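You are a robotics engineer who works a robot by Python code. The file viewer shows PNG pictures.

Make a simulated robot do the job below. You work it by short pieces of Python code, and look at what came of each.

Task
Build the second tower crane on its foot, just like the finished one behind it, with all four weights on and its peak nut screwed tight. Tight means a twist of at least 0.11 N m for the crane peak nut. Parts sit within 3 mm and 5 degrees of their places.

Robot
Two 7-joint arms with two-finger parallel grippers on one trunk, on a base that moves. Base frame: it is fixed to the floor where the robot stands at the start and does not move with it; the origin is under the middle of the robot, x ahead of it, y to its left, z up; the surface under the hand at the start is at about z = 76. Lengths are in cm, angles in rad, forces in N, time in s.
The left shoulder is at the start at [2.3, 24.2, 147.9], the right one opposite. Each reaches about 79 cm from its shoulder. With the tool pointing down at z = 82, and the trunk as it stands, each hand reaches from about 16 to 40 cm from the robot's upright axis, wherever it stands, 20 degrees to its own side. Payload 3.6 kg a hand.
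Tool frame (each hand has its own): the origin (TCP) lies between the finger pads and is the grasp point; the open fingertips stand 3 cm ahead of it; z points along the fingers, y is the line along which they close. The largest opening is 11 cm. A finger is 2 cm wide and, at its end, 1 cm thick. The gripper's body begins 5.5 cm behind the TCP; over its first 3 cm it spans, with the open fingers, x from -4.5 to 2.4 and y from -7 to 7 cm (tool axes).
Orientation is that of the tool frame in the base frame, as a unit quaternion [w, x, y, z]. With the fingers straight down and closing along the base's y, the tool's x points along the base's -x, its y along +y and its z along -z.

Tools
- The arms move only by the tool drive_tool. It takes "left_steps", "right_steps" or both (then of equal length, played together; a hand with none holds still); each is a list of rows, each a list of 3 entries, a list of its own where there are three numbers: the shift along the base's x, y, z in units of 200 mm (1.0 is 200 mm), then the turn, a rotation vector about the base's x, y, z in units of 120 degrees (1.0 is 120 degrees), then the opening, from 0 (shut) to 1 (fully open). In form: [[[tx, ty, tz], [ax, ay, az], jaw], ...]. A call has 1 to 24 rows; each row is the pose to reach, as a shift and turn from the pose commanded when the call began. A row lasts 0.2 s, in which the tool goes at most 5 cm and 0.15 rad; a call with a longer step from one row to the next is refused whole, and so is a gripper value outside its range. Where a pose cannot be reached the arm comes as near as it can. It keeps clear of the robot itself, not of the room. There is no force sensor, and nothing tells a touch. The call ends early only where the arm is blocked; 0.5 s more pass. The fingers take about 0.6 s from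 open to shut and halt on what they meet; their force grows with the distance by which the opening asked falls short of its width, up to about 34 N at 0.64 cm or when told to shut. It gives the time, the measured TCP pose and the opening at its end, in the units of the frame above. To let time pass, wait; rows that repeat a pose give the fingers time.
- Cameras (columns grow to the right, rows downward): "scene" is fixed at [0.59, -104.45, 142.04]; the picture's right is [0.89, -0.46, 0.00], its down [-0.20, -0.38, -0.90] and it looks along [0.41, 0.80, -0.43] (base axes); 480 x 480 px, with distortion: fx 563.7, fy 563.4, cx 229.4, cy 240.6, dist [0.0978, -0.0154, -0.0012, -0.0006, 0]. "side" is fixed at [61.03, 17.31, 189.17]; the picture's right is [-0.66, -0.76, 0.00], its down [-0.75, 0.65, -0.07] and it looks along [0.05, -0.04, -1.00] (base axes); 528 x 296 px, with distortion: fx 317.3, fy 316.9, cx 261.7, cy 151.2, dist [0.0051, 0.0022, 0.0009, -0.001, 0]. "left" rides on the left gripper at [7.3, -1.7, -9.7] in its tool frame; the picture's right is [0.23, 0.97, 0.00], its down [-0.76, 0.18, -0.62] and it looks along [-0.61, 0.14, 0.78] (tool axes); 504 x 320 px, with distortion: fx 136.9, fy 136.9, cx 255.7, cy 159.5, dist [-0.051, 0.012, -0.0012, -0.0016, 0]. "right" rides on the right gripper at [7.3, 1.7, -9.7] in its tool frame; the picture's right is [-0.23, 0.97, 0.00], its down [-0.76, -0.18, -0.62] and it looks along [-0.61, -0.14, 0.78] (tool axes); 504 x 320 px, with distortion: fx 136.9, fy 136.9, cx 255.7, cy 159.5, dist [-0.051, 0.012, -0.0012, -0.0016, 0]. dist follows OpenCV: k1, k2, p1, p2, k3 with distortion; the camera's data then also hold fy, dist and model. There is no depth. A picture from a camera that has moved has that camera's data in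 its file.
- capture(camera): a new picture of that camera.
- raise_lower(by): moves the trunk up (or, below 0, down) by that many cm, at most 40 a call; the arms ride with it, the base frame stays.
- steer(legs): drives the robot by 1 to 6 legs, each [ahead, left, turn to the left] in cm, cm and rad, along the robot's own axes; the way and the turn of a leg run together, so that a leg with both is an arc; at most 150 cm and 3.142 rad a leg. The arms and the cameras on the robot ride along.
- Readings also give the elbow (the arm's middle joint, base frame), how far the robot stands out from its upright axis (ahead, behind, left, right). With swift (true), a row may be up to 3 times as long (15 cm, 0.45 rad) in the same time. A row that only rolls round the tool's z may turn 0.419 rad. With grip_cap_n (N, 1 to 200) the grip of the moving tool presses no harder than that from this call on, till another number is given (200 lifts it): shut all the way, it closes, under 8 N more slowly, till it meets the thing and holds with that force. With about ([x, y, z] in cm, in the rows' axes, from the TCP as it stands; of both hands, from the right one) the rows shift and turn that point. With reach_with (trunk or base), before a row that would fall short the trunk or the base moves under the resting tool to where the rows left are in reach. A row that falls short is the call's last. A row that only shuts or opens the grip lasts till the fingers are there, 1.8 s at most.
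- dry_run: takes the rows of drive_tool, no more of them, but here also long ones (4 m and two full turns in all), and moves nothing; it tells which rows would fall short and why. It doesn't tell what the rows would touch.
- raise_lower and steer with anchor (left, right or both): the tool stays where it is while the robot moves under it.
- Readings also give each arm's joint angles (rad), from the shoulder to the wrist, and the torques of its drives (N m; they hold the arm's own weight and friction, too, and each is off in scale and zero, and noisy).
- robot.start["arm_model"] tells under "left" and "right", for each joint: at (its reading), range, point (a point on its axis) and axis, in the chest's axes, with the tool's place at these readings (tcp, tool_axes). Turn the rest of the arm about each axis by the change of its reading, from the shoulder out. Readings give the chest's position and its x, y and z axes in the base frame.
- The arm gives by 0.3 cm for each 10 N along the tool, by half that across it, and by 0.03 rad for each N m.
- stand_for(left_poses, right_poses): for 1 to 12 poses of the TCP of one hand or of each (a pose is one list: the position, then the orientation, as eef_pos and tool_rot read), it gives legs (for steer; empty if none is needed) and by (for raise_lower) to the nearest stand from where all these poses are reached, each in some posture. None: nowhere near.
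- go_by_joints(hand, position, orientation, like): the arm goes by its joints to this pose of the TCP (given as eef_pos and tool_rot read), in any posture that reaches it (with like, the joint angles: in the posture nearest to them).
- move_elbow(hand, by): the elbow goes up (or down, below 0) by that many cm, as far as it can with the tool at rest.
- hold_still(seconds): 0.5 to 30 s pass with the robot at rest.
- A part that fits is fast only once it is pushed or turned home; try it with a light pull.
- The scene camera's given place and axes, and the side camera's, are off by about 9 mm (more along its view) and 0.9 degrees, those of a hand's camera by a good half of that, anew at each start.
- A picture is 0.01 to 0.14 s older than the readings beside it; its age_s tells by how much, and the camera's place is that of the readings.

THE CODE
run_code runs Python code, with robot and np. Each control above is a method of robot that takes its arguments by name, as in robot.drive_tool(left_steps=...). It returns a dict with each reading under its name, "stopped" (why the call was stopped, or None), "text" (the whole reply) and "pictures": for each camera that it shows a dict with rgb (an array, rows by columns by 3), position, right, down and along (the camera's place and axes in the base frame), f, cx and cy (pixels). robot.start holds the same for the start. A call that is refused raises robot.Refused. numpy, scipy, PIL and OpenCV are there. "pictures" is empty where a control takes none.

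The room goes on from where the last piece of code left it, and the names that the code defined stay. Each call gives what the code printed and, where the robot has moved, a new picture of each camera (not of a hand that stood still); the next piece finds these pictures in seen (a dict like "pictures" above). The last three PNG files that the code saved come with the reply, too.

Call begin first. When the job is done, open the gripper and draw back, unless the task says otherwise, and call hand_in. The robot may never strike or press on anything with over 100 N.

Request:
begin()

```text
The code runs in /workdir/runs/start0.
time_s: 0.0
left_eef_pos: [39.68, 10.88, 100.38]
left_tool_rot: [0.0, -0.001, 1.0, 0.0]
left_finger_gap: 10.98
left_joint angles: [0.241, -0.108, -0.3, 1.447, 0.688, -2.105, 1.033]
left_joint torques: [9.3, -2.78, -1.55, 4.88, 0.24, 0.21, 0.15]
left_elbow: [12.14, 19.91, 118.48]
right_eef_pos: [47.08, -28.92, 110.7]
right_tool_rot: [0.0, 0.0, 1.0, 0.0]
right_finger_gap: 11.0
right_joint angles: [0.531, -0.126, 0.307, 1.459, 1.894, 2.485, 1.861]
right_joint torques: [9.39, -0.28, -3.29, 7.67, -0.12, 0.03, 0.08]
right_elbow: [20.09, -21.03, 122.21]
trunk travel left (down, up): [-59.3, 17.1]
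robot x, y, heading: [-0.17, 0.27, 0.003]
stands out: [52.6, 27.8, 30.1, 35.9]
chest position: [0.38, -0.09, 147.91]
chest axes: [[1.0, 0.0, -0.0083], [0.0, 1.0, 0.0001], [0.0083, -0.0001, 1.0]]
at 0 s; pictures: scene, right, left, side
```

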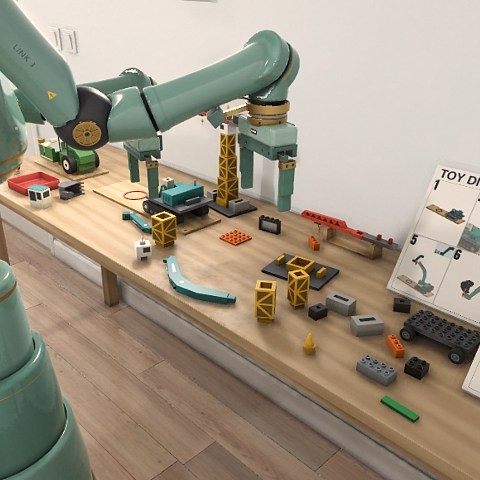

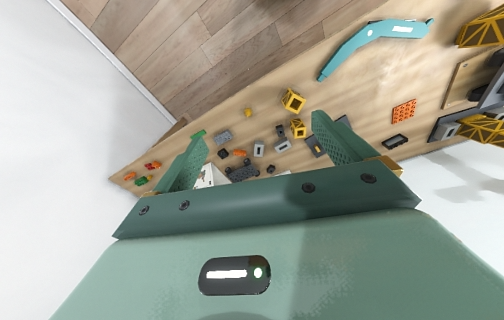

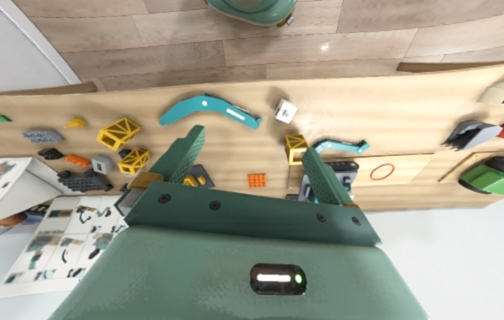

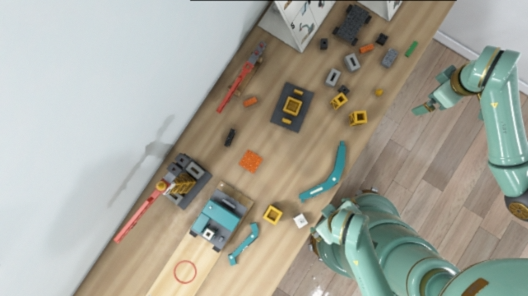

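```python
import cv2, json
from PIL import Image
S=robot.start
print(S.keys())
print(S['text'])
for k,v in S['pictures'].items():
    print(k,{a:(b if a!='rgb' else b.shape) for a,b in v.items()})
print(S['arm_model'])
def up(img,name,box=None,s=3):
    if box: img=img[box[1]:box[3],box[0]:box[2]]
    im=cv2.resize(img,None,fx=s,fy=s,interpolation=cv2.INTER_CUBIC)
    Image.fromarray(im).save(name)
up(S['pictures']['scene']['rgb'],'a.png',(100,90,480,440),3)
up(S['pictures']['side']['rgb'],'b.png',(100,0,440,296),4)
```

```text
dict_keys(['stopped', 'text', 'time_s', 'left_eef_pos', 'left_tool_rot', 'left_finger_gap', 'left_joint angles', 'left_joint torques', 'left_elbow', 'right_eef_pos', 'right_tool_rot', 'right_finger_gap', 'right_joint angles', 'right_joint torques', 'right_elbow', 'trunk travel left (down, up)', 'robot x, y, heading', 'stands out', 'chest position', 'chest axes', 'pictures', 'arm_model'])
time_s: 0.0
left_eef_pos: [39.68, 10.88, 100.38]
left_tool_rot: [0.0, -0.001, 1.0, 0.0]
left_finger_gap: 10.98
left_joint angles: [0.241, -0.108, -0.3, 1.447, 0.688, -2.105, 1.033]
left_joint torques: [9.3, -2.78, -1.55, 4.88, 0.24, 0.21, 0.15]
left_elbow: [12.14, 19.91, 118.48]
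right_eef_pos: [47.08, -28.92, 110.7]
right_tool_rot: [0.0, 0.0, 1.0, 0.0]
right_finger_gap: 11.0
right_joint angles: [0.531, -0.126, 0.307, 1.459, 1.894, 2.485, 1.861]
right_joint torques: [9.39, -0.28, -3.29, 7.67, -0.12, 0.03, 0.08]
right_elbow: [20.09, -21.03, 122.21]
trunk travel left (down, up): [-59.3, 17.1]
robot x, y, heading: [-0.17, 0.27, 0.003]
stands out: [52.6, 27.8, 30.1, 35.9]
chest position: [0.38, -0.09, 147.91]
chest axes: [[1.0, 0.0, -0.0083], [0.0, 1.0, 0.0001], [0.0083, -0.0001, 1.0]]
scene {'position': array([   0.59, -104.45,  142.04]), 'right': array([ 0.8887, -0.4584,  0.    ]), 'down': array([-0.1957, -0.3794, -0.9043]), 'along': array([ 0.4146,  0.8037, -0.4269]), 'f': 563.7, 'cx': 229.4, 'cy': 240.6, 'fy': 563.4, 'dist': array([ 0.0978, -0.0154, -0.0012, -0.0006,  0.    ]), 'model': 'radial', 'age_s': 0.023, 'rgb': (480, 480, 3)}
right {'position': array([ 39.96, -27.19, 120.21]), 'right': array([ 2.273e-01,  9.738e-01, -1.000e-04]), 'down': array([ 0.7608, -0.1776,  0.6242]), 'along': array([ 0.6078, -0.142 , -0.7812]), 'f': 136.9, 'cx': 255.7, 'cy': 159.5, 'fy': 136.9, 'dist': array([-0.051 ,  0.012 , -0.0012, -0.0016,  0.    ]), 'model': 'radial', 'age_s': 0.022, 'rgb': (320, 504, 3)}
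left {'position': array([ 32.34,   9.18, 110.09]), 'right': array([-2.285e-01,  9.736e-01,  4.000e-04]), 'down': array([0.7616, 0.1785, 0.6229]), 'along': array([ 0.6063,  0.1426, -0.7823]), 'f': 136.9, 'cx': 255.7, 'cy': 159.5, 'fy': 136.9, 'dist': array([-0.051 ,  0.012 , -0.0012, -0.0016,  0.    ]), 'model': 'radial', 'age_s': 0.022, 'rgb': (320, 504, 3)}
side {'position': array([ 61.03,  17.31, 189.17]), 'right': array([-0.6552, -0.7555,  0.    ]), 'down': array([-0.7538,  0.6537, -0.0662]), 'along': array([ 0.05  , -0.0434, -0.9978]), 'f': 317.3, 'cx': 261.7, 'cy': 151.2, 'fy': 316.9, 'dist': array([ 0.0051,  0.0022,  0.0009, -0.001 ,  0.    ]), 'model': 'radial', 'age_s': 0.051, 'rgb': (296, 528, 3)}
{'left': {'at': [0.24155, -0.10821, -0.30107, 1.44705, 0.68766, -2.10434, 1.03306], 'range': [[-1.15192, 2.96706], [-0.40143, 2.56563], [-2.56563, 2.56563], [0.03491, 2.51327], [-2.86234, 2.86234], [-2.86234, 2.86234], [-3.00197, 3.00197]], 'point': [[1.95, 17.38, 0.02], [1.95, 24.18, 0.02], [4.18, 23.17, -9.01], [12.06, 19.95, -29.33], [21.1, 16.92, -30.94], [39.55, 10.93, -28.22], [39.59, 10.93, -33.72]], 'axis': [[0.0, -1.0, 0.0001], [0.9709, 0.0, 0.2396], [-0.2382, 0.1081, 0.9652], [-0.3126, -0.9494, 0.0292], [-0.9419, 0.3058, -0.1389], [-0.7478, -0.4433, 0.4941], [-0.0081, 0.0001, 1.0]], 'slides': [False, False, False, False, False, False, False], 'tcp': [39.7, 10.93, -47.22], 'tool_axes': [[-1.0, 0.0002, -0.0081], [0.0002, 1.0, -0.0001], [0.0081, -0.0001, -1.0]]}, 'right': {'at': [0.53093, -0.12514, 0.3077, 1.45822, 1.89438, 2.48535, 1.8607], 'range': [[-1.15192, 2.96706], [-0.40143, 2.56563], [-2.56563, 2.56563], [0.03491, 2.51327], [-2.86234, 2.86234], [-2.86234, 2.86234], [-3.00197, 3.00197]], 'point': [[1.95, -17.36, 0.03], [1.95, -24.16, 0.03], [6.65, -23.0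, -7.98], [20.08, -21.15, -25.35], [29.48, -23.31, -24.74], [46.95, -28.88, -17.85], [47.0, -28.88, -23.35]], 'axis': [[0.0, -1.0, 0.0001], [-0.8621, 0.0, -0.5067], [0.5027, 0.1247, -0.8554], [-0.2009, -0.9456, -0.2559], [0.8919, -0.2846, 0.3514], [0.834, 0.2475, -0.4931], [0.0084, 0.0002, -1.0]], 'slides': [False, False, False, False, False, False, False], 'tcp': [47.11, -28.88, -36.85], 'tool_axes': [[-1.0, 0.0001, -0.0084], [0.0001, 1.0, 0.0002], [0.0084, 0.0002, -1.0]]}}
at 0 s; pictures: a.png, b.png
```

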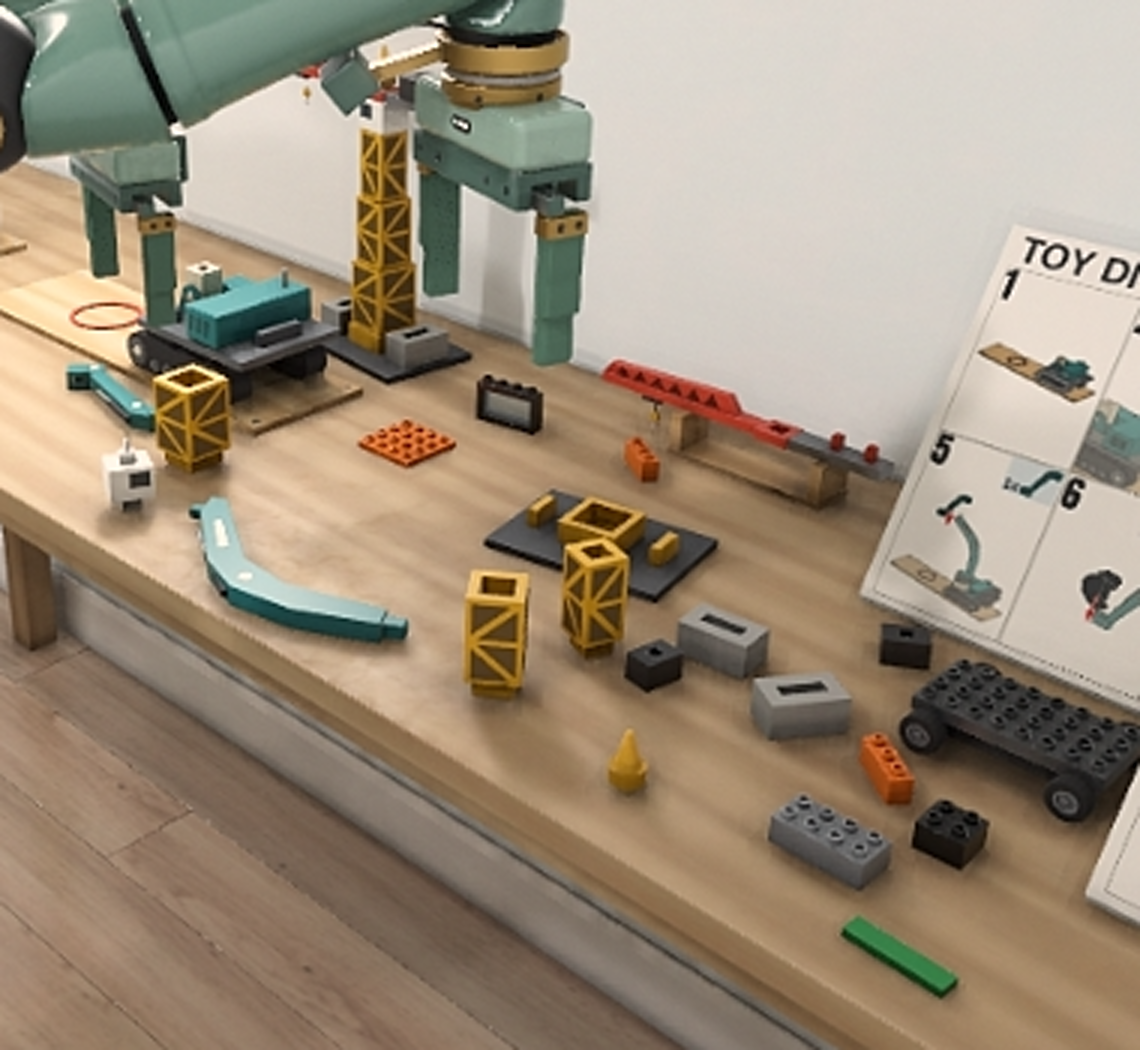

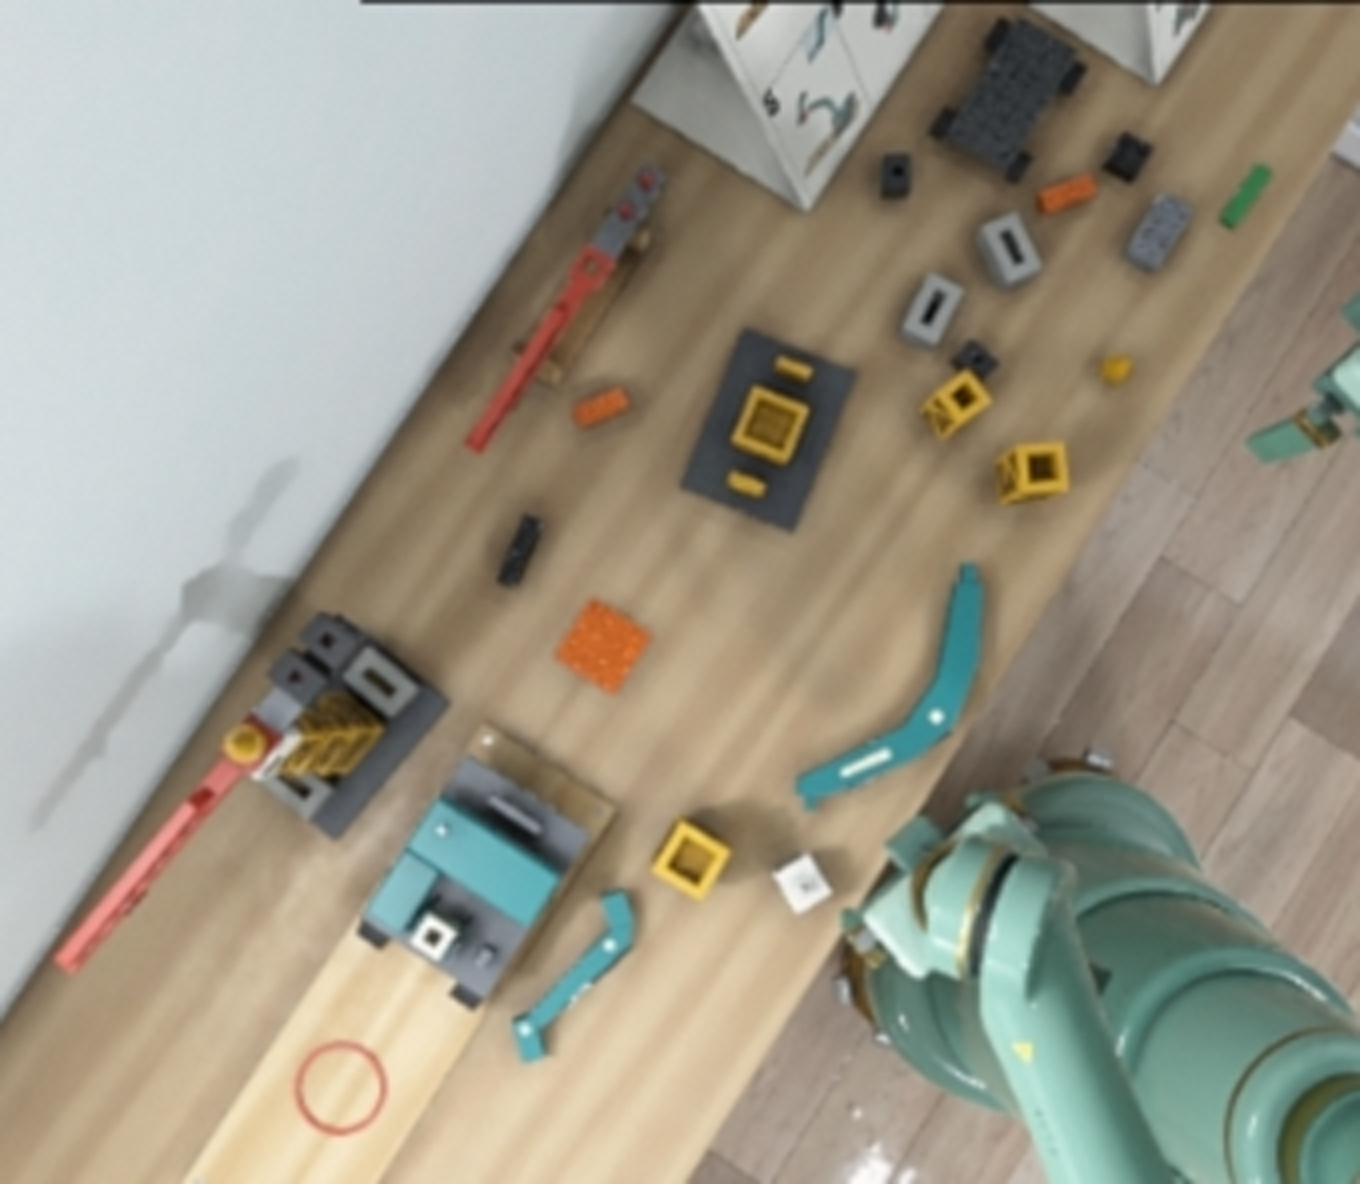

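```python
from scipy.spatial.transform import Rotation as Rot
np.set_printoptions(precision=2,suppress=True,linewidth=160)
def Kof(c): return np.array([[c['f'],0,c['cx']],[0,c.get('fy',c['f']),c['cy']],[0,0,1.]])
def Rof(c): return np.array([c['right'],c['down'],c['along']]).T
def ray(c,u,v):
    p=cv2.undistortPointsIter(np.array([[[u,v]]],float),Kof(c),np.array(c['dist'],float),None,None,(cv2.TERM_CRITERIA_COUNT|cv2.TERM_CRITERIA_EPS,100,1e-9))[0,0]
    d=Rof(c)@np.array([p[0],p[1],1.]); return np.array(c['position'],float),d/np.linalg.norm(d)
def onz(c,u,v,z):
    o,d=ray(c,u,v); return o+d*(z-o[2])/d[2]
def proj(c,P):
    P=np.atleast_2d(np.array(P,float)); Q=(P-np.array(c['position']))@Rof(c)
    x=Q[:,0]/Q[:,2]; y=Q[:,1]/Q[:,2]; k1,k2,p1,p2,k3=c['dist']; r2=x*x+y*y
    f=1+k1*r2+k2*r2**2+k3*r2**3
    xd=x*f+2*p1*x*y+p2*(r2+2*x*x); yd=y*f+p1*(r2+2*y*y)+2*p2*x*y
    return np.c_[c['f']*xd+c['cx'],c.get('fy',c['f'])*yd+c['cy']]
def tri(*obs):
    A=np.zeros((3,3)); b=np.zeros(3); L=[]
    for c,u,v in obs:
        o,d=ray(c,u,v); M=np.eye(3)-np.outer(d,d); A+=M; b+=M@o; L.append((o,M))
    p=np.linalg.solve(A,b)
    return p,[float(np.linalg.norm(M@(p-o))) for o,M in L]
sc=S['pictures']['scene']; sd=S['pictures']['side']
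def A(u,v): return (sc,100+(u+.5)/3-.5,90+(v+.5)/3-.5)
def B(u,v): return (sd,100+(u+.5)/4-.5,(v+.5)/4-.5)
items={'foot_sock':((601,515),(770,425)),'mastA top':((497,584),(1042,467)),'mastB top':((596,550),(964,398)),'mastC top':((191,378),(691,859)),
'cab':((127,458),(802,884)),'nut tip':((629,731),(1117,368)),'g1':((723,623),(934,309)),'g2':((801,689),(1013,247)),'b1':((654,652),(977,358)),'b2':((905,633),(897,171)),
'jib hole':((779,428),(592,266)),'jibtip':((608,372),(475,445)),'peg1':((838,436),(627,210)),'peg2':((872,447),(646,180)),'fin peak':((384,48),(243,744)),
'foot c1':((655,599),(855,371)),'foot c2':((485,543),(793,531)),'foot c3':((718,545),(746,329)),'foot c4':((553,490),(682,486)),'green':((955,990),(1268,172))}
for k,(a,b) in items.items(): print(k,*tri(A(*a),B(*b)))
for uv in [(700,1180),(1130,490),(1355,100),(0,1020),(670,50)]: print(uv,onz(*B(*uv),76))
```

```text
foot_sock [71.13 -5.6  79.88] [0.4641923844952257, 0.46419238449523137]
mastA top [ 53.25 -19.23  85.09] [0.43129047924060676, 0.4312904792406042]
mastB top [ 61.85 -18.22  85.11] [0.3816492045848933, 0.3816492045849123]
mastC top [47.98 23.83 85.09] [0.5047306035904955, 0.5047306035904919]
cab [39.93 18.35 81.46] [0.4440124207186187, 0.44401242071861075]
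nut tip [ 55.33 -31.83  80.27] [0.1779751566690153, 0.17797515666902203]
g1 [ 69.52 -23.31  79.81] [0.40342862792137774, 0.4034286279213723]
g2 [ 69.09 -32.28  79.69] [0.45289492918231666, 0.45289492918232227]
b1 [ 63.71 -23.44  79.13] [0.5201866790588088, 0.5201866790588155]
b2 [ 80.95 -29.29  79.17] [0.5230913949160197, 0.5230913949160069]
jib hole [91.22 -2.59 82.2 ] [0.5957468913052384, 0.5957468913052576]
jibtip [85.92 15.12 81.84] [0.7193476067935392, 0.7193476067935582]
peg1 [92.75 -7.89 83.26] [0.4866420676807668, 0.48664206768079665]
peg2 [ 93.69 -10.84  83.28] [0.4626886603819381, 0.46268866038195994]
fin peak [ 74.81  39.22 108.03] [0.5804559659706756, 0.5804559659706645]
foot c1 [ 69.98 -15.04  77.38] [0.5738000520922724, 0.5738000520922705]
foot c2 [62.9  -1.43 77.34] [0.4357139812071472, 0.43571398120715754]
foot c3 [ 79.33 -10.24  77.4 ] [0.45413463379962515, 0.4541346337996458]
foot c4 [72.36  3.42 77.81] [0.4124029708132312, 0.4124029708132105]
green [ 59.63 -55.66  77.27] [0.08527801380272432, 0.08527801380272688]
(700, 1180) [26.1  41.64 76.  ]
(1130, 490) [ 46.25 -27.23  76.  ]
(1355, 100) [ 59.44 -67.17  76.  ]
(0, 1020) [76.39 78.72 76.  ]
(670, 50) [104.2  -22.81  76.  ]
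at 0 s; pictures: none, as the robot has not moved
```

```python
import time
print([m for m in dir(robot) if not m.startswith('_')])
TH=0.297
U=np.array([np.cos(TH),np.sin(TH),0]); V=np.array([-np.sin(TH),np.cos(TH),0])
def q2R(q): return Rot.from_quat([q[1],q[2],q[3],q[0]]).as_matrix()
def R2q(R):
    q=Rot.from_matrix(R).as_quat(); return [float(q[3]),float(q[0]),float(q[1]),float(q[2])]
def Rz(a): return Rot.from_rotvec([0,0,a]).as_matrix()
def Ry(a): return Rot.from_rotvec([0,a,0]).as_matrix()
def Rx(a): return Rot.from_rotvec([a,0,0]).as_matrix()
D0=np.diag([-1.,1,-1])
def Rd(yaw,tilt=0): return Rz(yaw)@Ry(-tilt)@D0   # tilt>0: fingers point forward
def pose(p,R): return [float(x) for x in p]+R2q(R)
for nm,ps in {'foot':[pose([71,-5.6,80],Rd(TH)),pose([71,-5.6,112],Rd(TH))],'jib':[pose([91,-2,81],Rd(TH)),pose([71,-5.6,112],Rd(TH))]}.items():
    print(nm,'L',robot.stand_for(left_poses=ps)['text'])
    print(nm,'R',robot.stand_for(right_poses=ps)['text'])
up(sc['rgb'],'a.png',(190,90,270,230),8)
```

```text
['Refused', 'start']
foot L legs: [[22.5, -15.0, 0.0]]
by: -30.0
foot R legs: [[22.5, 7.5, 0.0]]
by: -30.0
jib L legs: [[30.0, -15.0, 0.0], [0.0, 0.0, -0.262]]
by: -40.0
jib R legs: [[22.5, 7.5, 0.0], [0.0, 0.0, 0.524]]
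by: -40.0
at 0 s; pictures: scene, side, a.png
```

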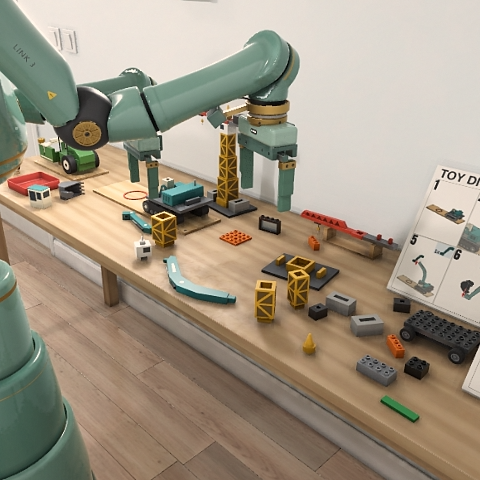

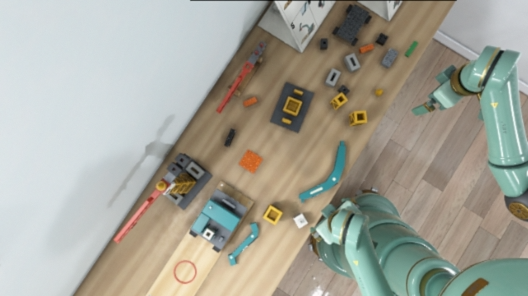

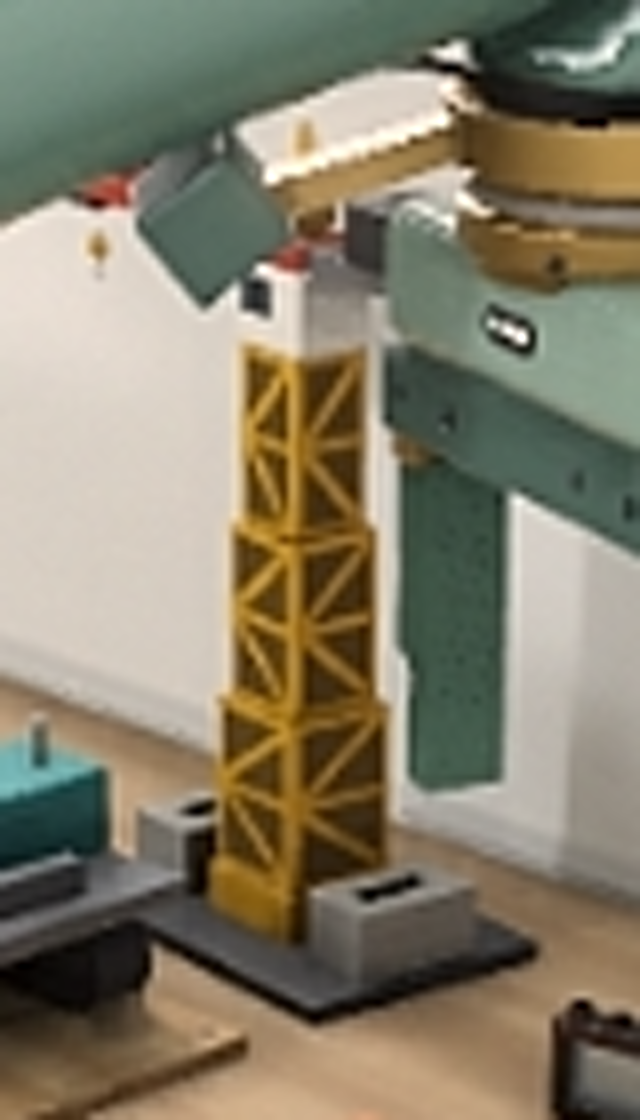

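```python
up(sc['rgb'],'a.png',(0,120,200,480),3)
for uv in [(28,150),(18,170),(0,185),(10,265),(17,290),(28,330),(45,345),(55,375),(65,405),(75,420),(90,470)]:
    o,d=ray(sc,*uv); t=-(o[:2]@d[:2])/(d[:2]@d[:2]); p=o+t*d; print(uv,p,np.hypot(*p[:2]))
for uv in [(110,305),(105,303),(118,302)]:
    p=onz(sc,*uv,0); print(p,p@U,p@V)
for uv in [(150,300),(300,400),(400,465)]:
    p=onz(sc,*uv,0); print(p,p@U,p@V)
```

```text
(28, 150) [ 13.89  -1.8  113.62] 14.007916743877583
(18, 170) [ 11.77  -1.28 110.13] 11.839980656057303
(0, 185) [  8.5   -0.65 107.64] 8.519913083625243
(10, 265) [ 7.64 -0.52 91.8 ] 7.660428456401156
(17, 290) [ 8.04 -0.58 86.28] 8.064489879387903
(28, 330) [ 8.72 -0.68 76.9 ] 8.747235606295407
(45, 345) [11.35 -1.18 72.69] 11.408405227700129
(55, 375) [12.34 -1.41 64.86] 12.424724019034361
(65, 405) [13.42 -1.68 56.59] 13.52538658859595
(75, 420) [14.99 -2.11 52.07] 15.132523786302622
(90, 470) [16.74 -2.65 36.92] 16.946425296990352
[ 55.6  125.35   0.  ] 89.85061913971371 103.5949187473358
[ 54.03 128.21   0.  ] 89.17998255155143 106.78258141055116
[ 59.73 126.23   0.  ] 94.059392274968 103.22107484148502
[ 73.85 120.9    0.  ] 105.99690491673567 93.9979590591379
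[98.68 29.13  0.  ] 102.88370890598559 -1.0199924574935204
[110.19  -9.78   0.  ] 102.49873081832753 -41.6015719549165
at 0 s; pictures: a.png
```

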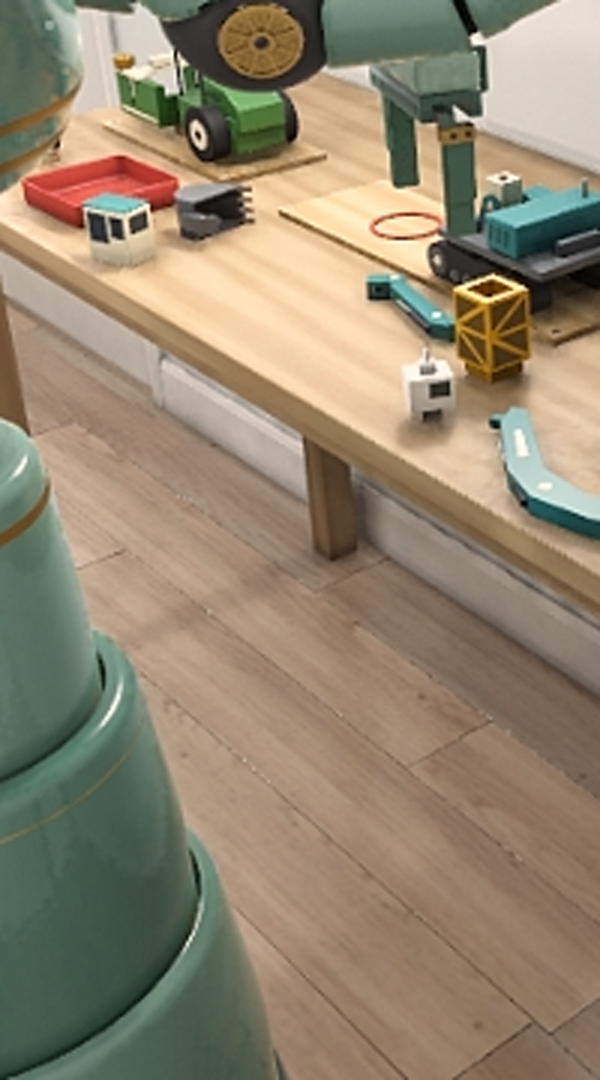

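```python
from scipy.spatial.transform import Slerp
CMD={h:{'p':np.array(S[h+'_eef_pos'],float),'R':q2R(S[h+'_tool_rot']),'j':1.0} for h in('left','right')}
LAST=dict(S); PICS=[]; HIST=[]
def note_res(r,tag=''):
    global LAST
    LAST=r; HIST.append({k:v for k,v in r.items() if k!='pictures'})
    HIST[-1]['cmd']={h:{k:np.copy(v) for k,v in CMD[h].items()} for h in CMD}
    for k,c in r.get('pictures',{}).items():
        c=dict(c); c['cam']=k; c['tag']=tag; c['h']=len(HIST)-1
        if k in CMD:
            c['tp']=np.array(r[k+'_eef_pos'],float); c['tR']=q2R(r[k+'_tool_rot']); c['cp']=CMD[k]['p'].copy(); c['cR']=CMD[k]['R'].copy(); c['gap']=r[k+'_finger_gap']
        PICS.append(c)
    if r.get('stopped'): print('STOPPED:',r['stopped'])
    return r
def sync(h):
    CMD[h]['p']=np.array(LAST[h+'_eef_pos'],float); CMD[h]['R']=q2R(LAST[h+'_tool_rot'])
def interp(h,wps,step=3.0,rstep=0.12):
    p,R,j=CMD[h]['p'],CMD[h]['R'],CMD[h]['j']; out=[]
    for w in wps:
        p2=p if w[0] is None else np.array(w[0],float); R2=R if len(w)<2 or w[1] is None else w[1]; j2=j if len(w)<3 or w[2] is None else w[2]
        rv=Rot.from_matrix(R2@R.T).as_rotvec()
        n=max(1,int(np.ceil(max(np.linalg.norm(p2-p)/step,np.linalg.norm(rv)/rstep)-1e-9)))
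        for i in range(1,n+1):
            s=i/n; out.append((p+(p2-p)*s,Rot.from_rotvec(rv*s).as_matrix()@R,j2))
        p,R,j=p2,R2,j2
    return out
def torows(h,seq):
    p,R=CMD[h]['p'],CMD[h]['R']
    return [[((a-p)/20).tolist(),(Rot.from_matrix(b@R.T).as_rotvec()/np.radians(120)).tolist(),float(c)] for a,b,c in seq]
def state(h,r=None):
    r=r or LAST
    p=np.array(r[h+'_eef_pos']); R=q2R(r[h+'_tool_rot'])
    print(h,'p',p,'err',p-CMD[h]['p'],'rot err(deg)',np.degrees(Rot.from_matrix(R@CMD[h]['R'].T).as_rotvec()),'gap',r[h+'_finger_gap'],'\n   q',r[h+'_joint angles'],'elb',r[h+'_elbow'],'tq',r[h+'_joint torques'])
def path(h,wps,step=3.0,rstep=0.12,tag='',quiet=False,**kw):
    seq=interp(h,wps,step,rstep)
    while seq:
        part,seq=seq[:24],seq[24:]
        r=robot.drive_tool(**{h+'_steps':torows(h,part)},**kw)
        CMD[h]['p'],CMD[h]['R'],CMD[h]['j']=part[-1]
        note_res(r,tag)
        if r['stopped']:
            print(r['text']); sync(h); raise RuntimeError('stopped')
    if not quiet: state(h)
    return r
def move(h,p=None,R=None,j=None,**kw): return path(h,[(p,R,j)],**kw)
def dry(h,wps):
    seq=interp(h,wps,1e3,1.5)
    r=robot.dry_run(**{h+'_steps':torows(h,seq)}); return r['text']
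def cap(cam,tag=''):
    r=note_res(robot.capture(camera=cam),tag); return PICS[-1]
def lastpic(cam):
    return [c for c in PICS if c['cam']==cam][-1]
def uv(u,v,z): return u*U+v*V+np.array([0,0,z])
def touv(p): return np.array([p@U,p@V,p[2]])
note_res(S,'start')
r=move('left',[38,14,120]); print(r['text']); print(r['pictures'].keys())
r=move('right',[40,-26,120])
print(robot.capture(camera='left').keys())
```

```text
left p [ 38.02  14.07 119.91] err [ 0.02  0.07 -0.09] rot err(deg) [-0.    0.11 -0.  ] gap 10.98 
   q [1.058, 0.623, -1.237, 1.967, 1.937, -2.155, 1.991] elb [26.16, 39.87, 135.35] tq [12.7, 0.57, 4.66, 0.99, 0.21, 0.15, 0.08]
time_s: 3.2
left_eef_pos: [38.02, 14.07, 119.91]
left_tool_rot: [-0.001, -0.001, 1.0, 0.0]
left_finger_gap: 10.98
left_joint angles: [1.058, 0.623, -1.237, 1.967, 1.937, -2.155, 1.991]
left_joint torques: [12.7, 0.57, 4.66, 0.99, 0.21, 0.15, 0.08]
left_elbow: [26.16, 39.87, 135.35]
right_eef_pos: [47.06, -28.95, 110.69]
right_tool_rot: [0.0, 0.0, 1.0, 0.0]
right_finger_gap: 11.0
right_joint angles: [0.531, -0.124, 0.307, 1.459, 1.894, 2.485, 1.861]
right_joint torques: [9.26, -0.03, -3.2, 7.85, -0.14, 0.03, 0.08]
right_elbow: [20.09, -21.03, 122.21]
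left joints allow a turn about the tool's z of: [5.236, -1.047]
trunk travel left (down, up): [-59.3, 17.1]
robot x, y, heading: [-0.17, 0.27, 0.003]
stands out: [52.6, 27.8, 47.1, 35.9]
chest position: [0.39, -0.08, 147.93]
chest axes: [[1.0, 0.0, -0.0083], [0.0, 1.0, 0.0], [0.0083, 0.0, 1.0]]
dict_keys([])
right p [ 40.03 -26.   119.94] err [ 0.03  0.   -0.06] rot err(deg) [-0.11  0.11 -0.11] gap 11.0 
   q [0.565, 0.616, -0.487, 1.941, 2.71, 2.88, 2.525] elb [18.24, -41.02, 126.96] tq [8.33, 4.22, 5.46, 5.21, -0.08, 0.01, 0.11]
dict_keys(['stopped', 'text', 'taken', 'pictures'])
at 6 s; pictures: scene, right, left, side
```

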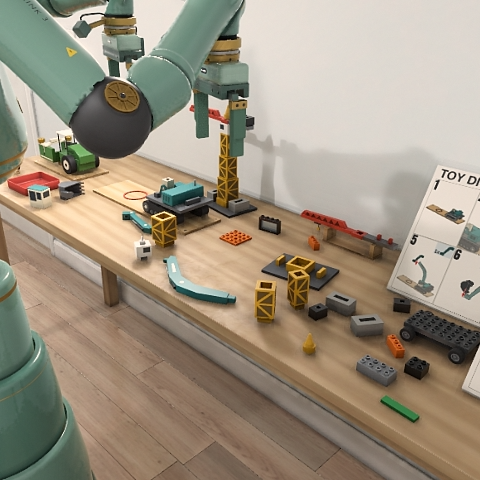

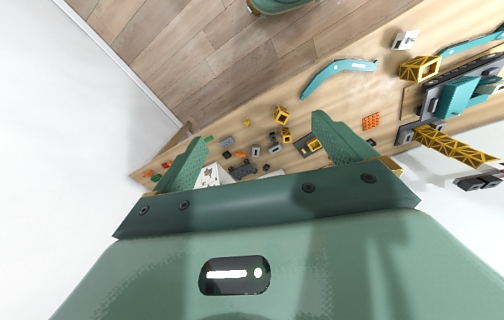

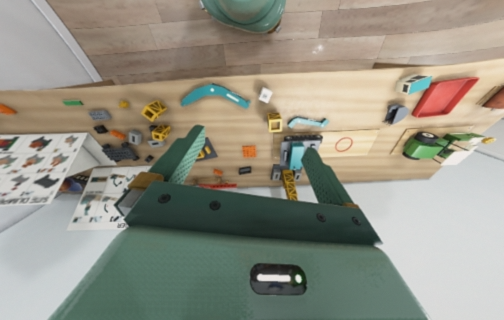

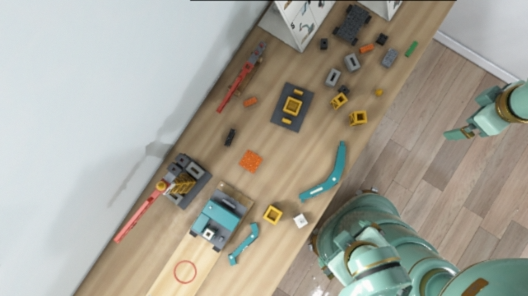

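```python
def cap(cam,tag=''):
    r=robot.capture(camera=cam); c=dict(r['pictures'][cam]); c['cam']=cam; c['tag']=tag; c['h']=len(HIST)-1
    if cam in CMD:
        c['tp']=np.array(LAST[cam+'_eef_pos'],float); c['tR']=q2R(LAST[cam+'_tool_rot']); c['cp']=CMD[cam]['p'].copy(); c['cR']=CMD[cam]['R'].copy(); c['gap']=LAST[cam+'_finger_gap']
    c['i']=len(PICS); PICS.append(c); return c
c=cap('scene'); up(c['rgb'],'a.png',(180,90,270,230),8)
t=uv(15,-10,0)
r=note_res(robot.steer(legs=[[float(t[0]),float(t[1]),0],[0,0,TH]])); print(r['text'])
sync('left'); sync('right')
```

```text
time_s: 9.8
left_eef_pos: [49.42, 19.19, 119.92]
left_tool_rot: [-0.001, -0.147, 0.989, 0.0]
left_finger_gap: 10.98
left_joint angles: [1.059, 0.623, -1.237, 1.965, 1.939, -2.157, 1.991]
left_joint torques: [12.41, 1.09, 4.58, 1.13, 0.15, 0.21, 0.14]
left_elbow: [30.4, 40.73, 135.37]
right_eef_pos: [63.02, -18.44, 120.03]
right_tool_rot: [-0.001, -0.147, 0.989, 0.001]
right_finger_gap: 11.0
right_joint angles: [0.565, 0.616, -0.487, 1.941, 2.71, 2.88, 2.525]
right_joint torques: [8.14, 3.47, 5.75, 5.09, -0.11, 0.05, 0.1]
right_elbow: [46.7, -38.8, 126.93]
trunk travel left (down, up): [-59.2, 17.1]
robot x, y, heading: [17.41, -5.3, 0.296]
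stands out: [45.8, 32.4, 47.0, 48.8]
chest position: [17.48, -5.18, 147.89]
chest axes: [[0.9565, 0.2917, -0.0084], [-0.2917, 0.9565, 0.0002], [0.0081, 0.0022, 1.0]]
at 10 s; pictures: scene, right, left, side, a.png
```

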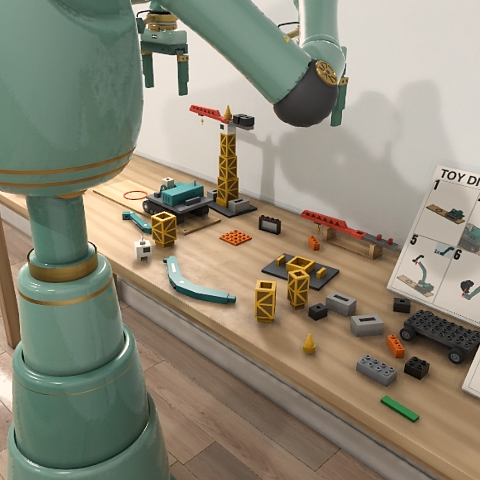

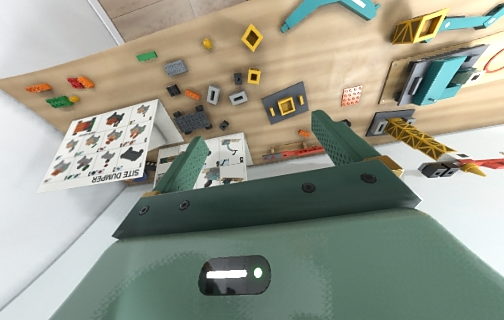

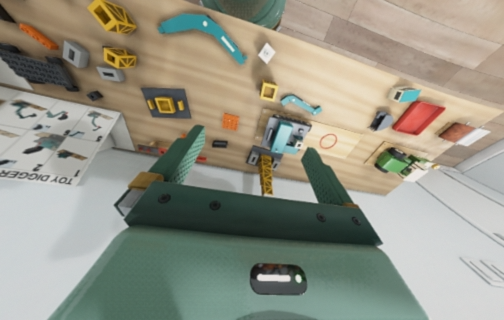

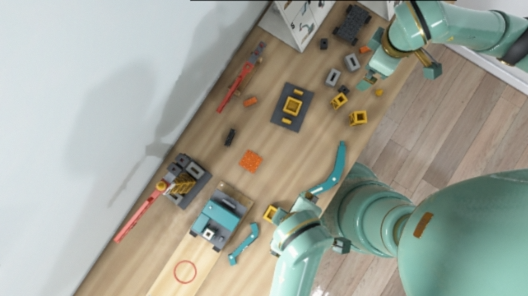

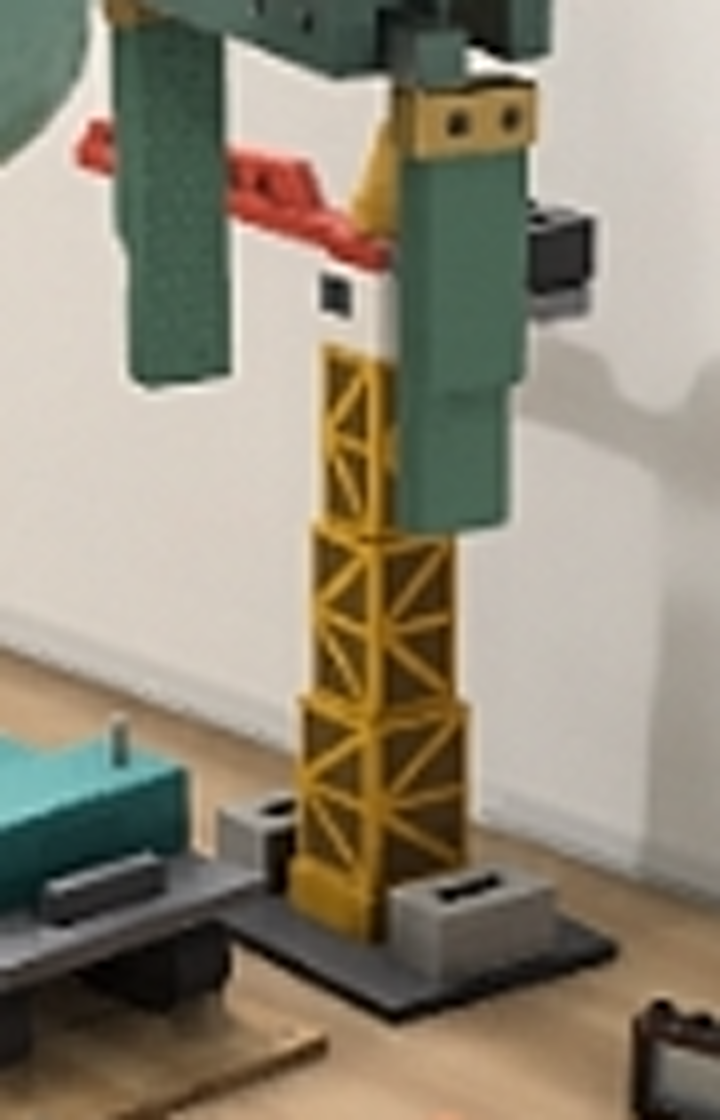

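```python
c=cap('scene','clear'); SC0=c; up(c['rgb'],'a.png',(180,90,270,230),8)
SD0=cap('side','clear')
print(dry('left',[(uv(66,16,116),Rd(TH,1.1))]))
print(dry('left',[(uv(72,16,116),Rd(TH,1.2))]))
for uvp in [(808,208),(1157,85),(632,100)]:
    print(touv(onz(*B(*uvp),76)))
```

```text
every row is in reach
every row is in reach
[ 74.41 -46.35  76.  ]
[ 53.29 -73.23  76.  ]
[ 93.41 -46.43  76.  ]
at 10 s; pictures: scene, side, a.png
```

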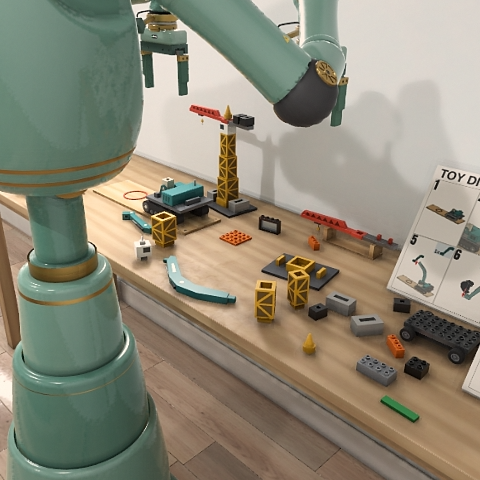

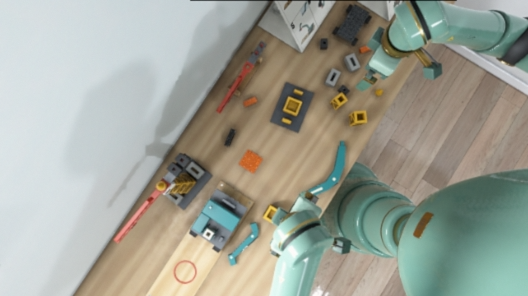

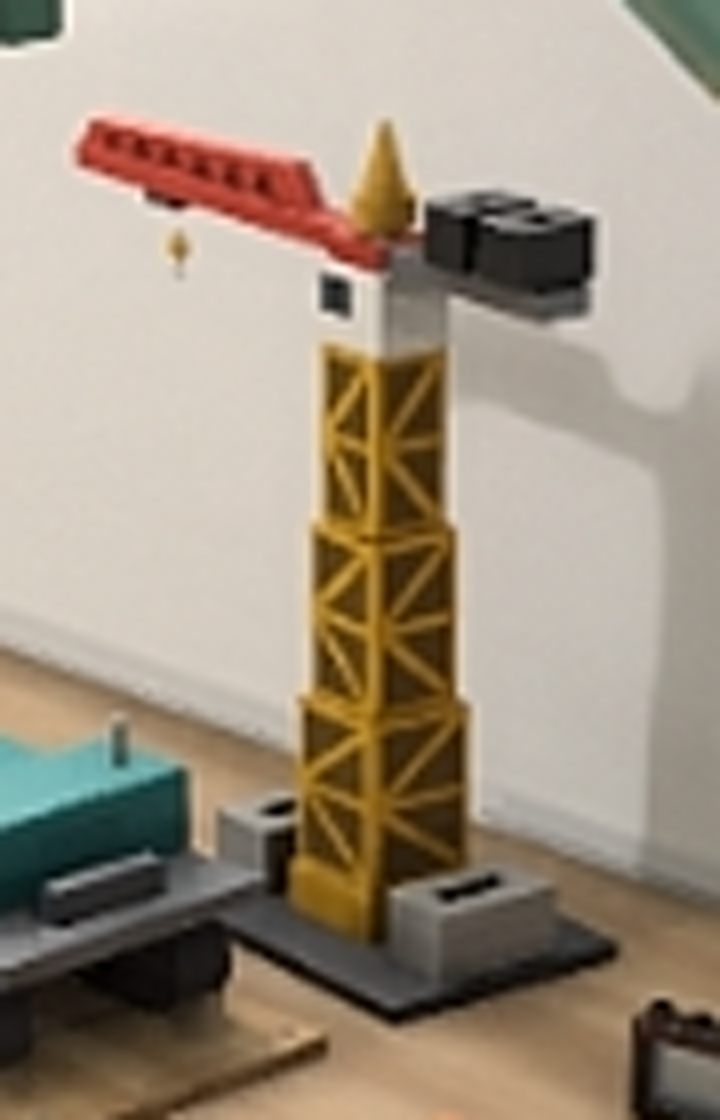

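```python
move('left',uv(72,16,116),Rd(TH,1.2))
c=cap('left','fin1'); up(c['rgb'],'a.png',(120,0,400,200),4)
```

```text
left p [ 64.23  36.32 116.04] err [ 0.06 -0.05  0.04] rot err(deg) [0.05 0.03 0.03] gap 10.98 
   q [0.607, 0.759, -1.026, 1.667, -0.042, -0.901, 1.618] elb [20.94, 41.82, 128.88] tq [11.37, 4.15, 4.79, 2.69, -0.46, 0.2, 0.17]
at 13 s; pictures: scene, left, side, a.png
```

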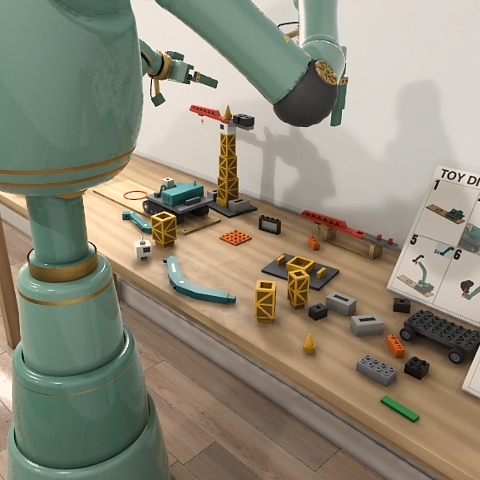

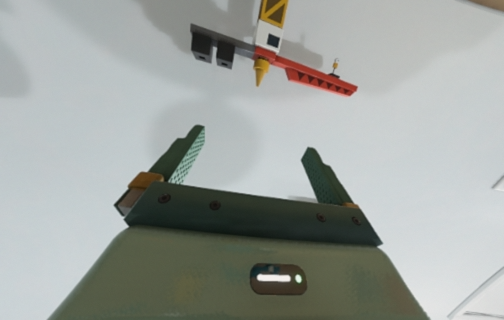

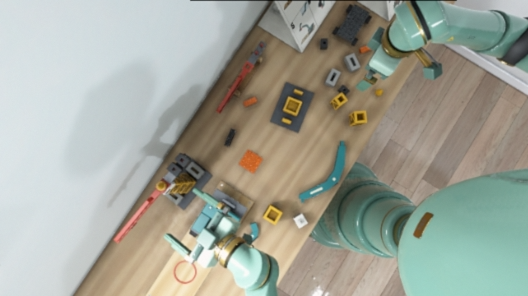

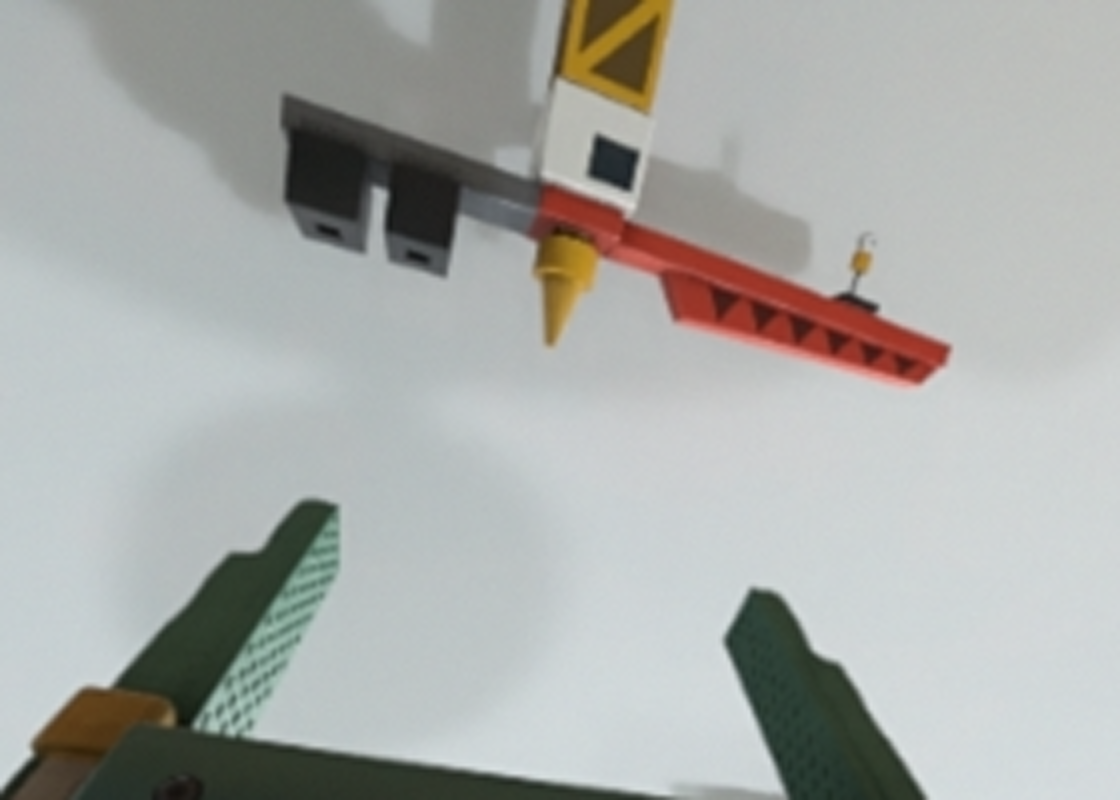

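```python
def up180(img,name,box=None,s=3):
    if box: img=img[box[1]:box[3],box[0]:box[2]]
    up(img[::-1,::-1].copy(),name,None,s)
print(dry('left',[(uv(72,22,108),Rd(TH-0.6,1.0))]))
move('left',uv(72,22,108),Rd(TH-0.6,1.0))
c=cap('left','fin2'); up180(c['rgb'],'a.png',(120,0,400,200),4)
```

```text
every row is in reach
left p [ 62.42  42.1  108.1 ] err [ 0.01 -0.01  0.1 ] rot err(deg) [-0.15 -0.11 -0.14] gap 10.98 
   q [1.005, 0.862, -1.655, 1.129, -0.045, 0.272, 1.185] elb [23.81, 44.99, 135.34] tq [12.68, 4.62, 3.5, -0.38, 0.31, 0.37, 0.16]
at 14 s; pictures: scene, left, side, a.png
```

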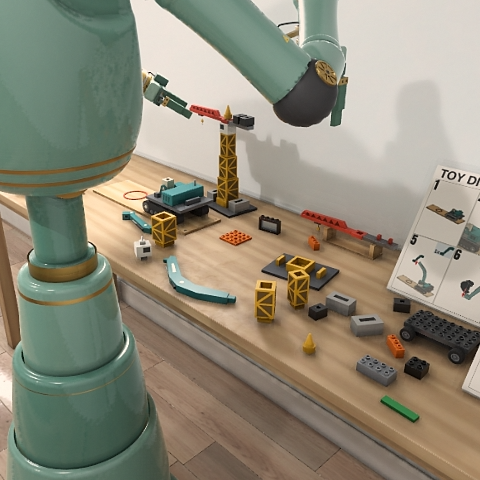

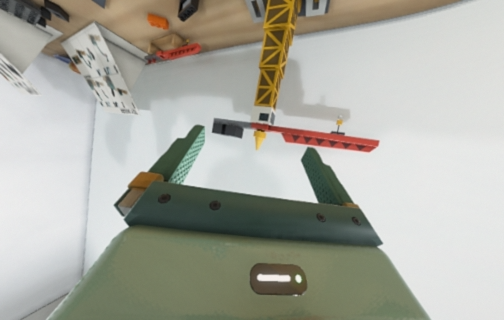

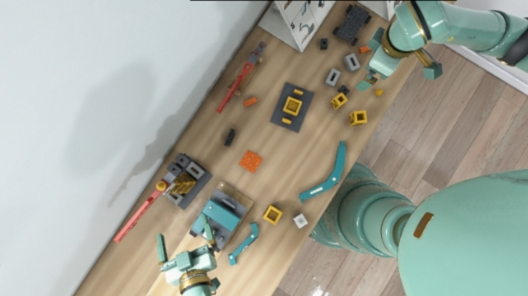

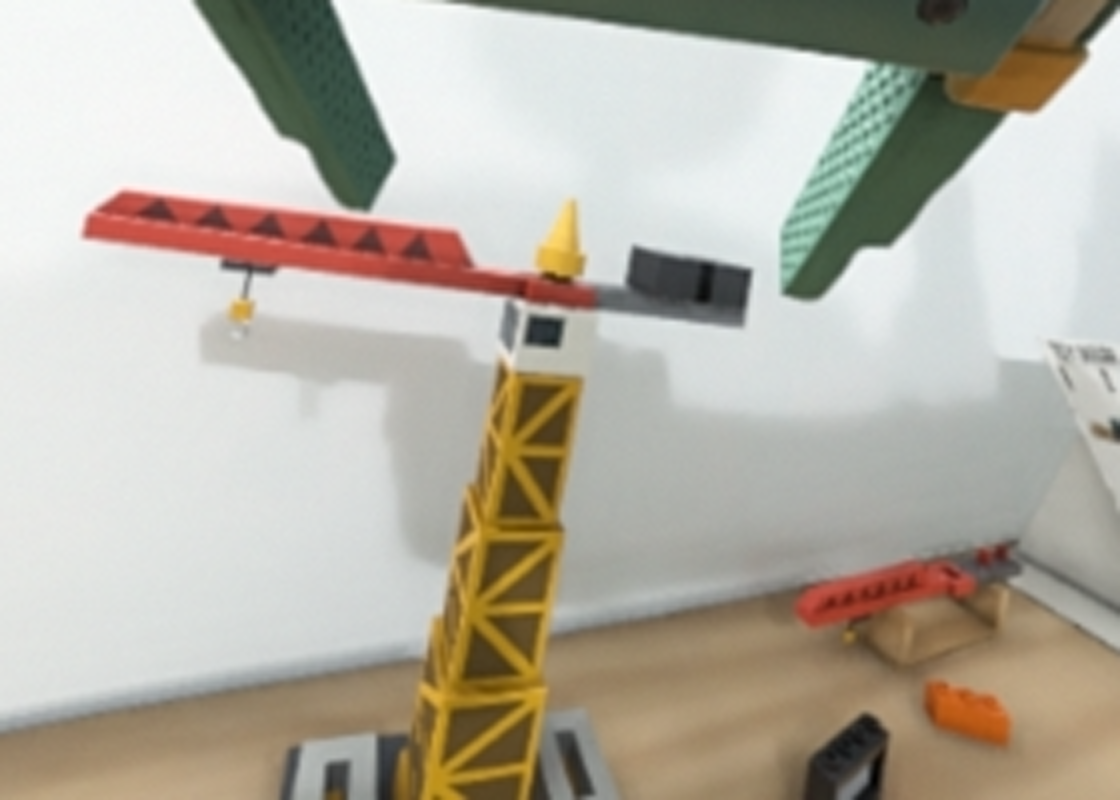

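```python
wp=[(uv(70,24,108),Rd(TH-0.6,0.55))]
print(dry('left',wp))
path('left',wp)
c=cap('left','fin3'); up180(c['rgb'],'a.png',(140,0,380,220),5)
```

```text
every row is in reach
left p [ 59.86  43.49 108.09] err [-0.05  0.06  0.09] rot err(deg) [-0.24 -0.26 -0.14] gap 10.98 
   q [1.573, 0.682, -2.543, 1.194, -0.319, 0.267, 1.984] elb [31.09, 43.44, 145.63] tq [15.05, 0.13, 2.34, -3.66, 0.26, 0.09, 0.17]
at 16 s; pictures: scene, left, side, a.png
```

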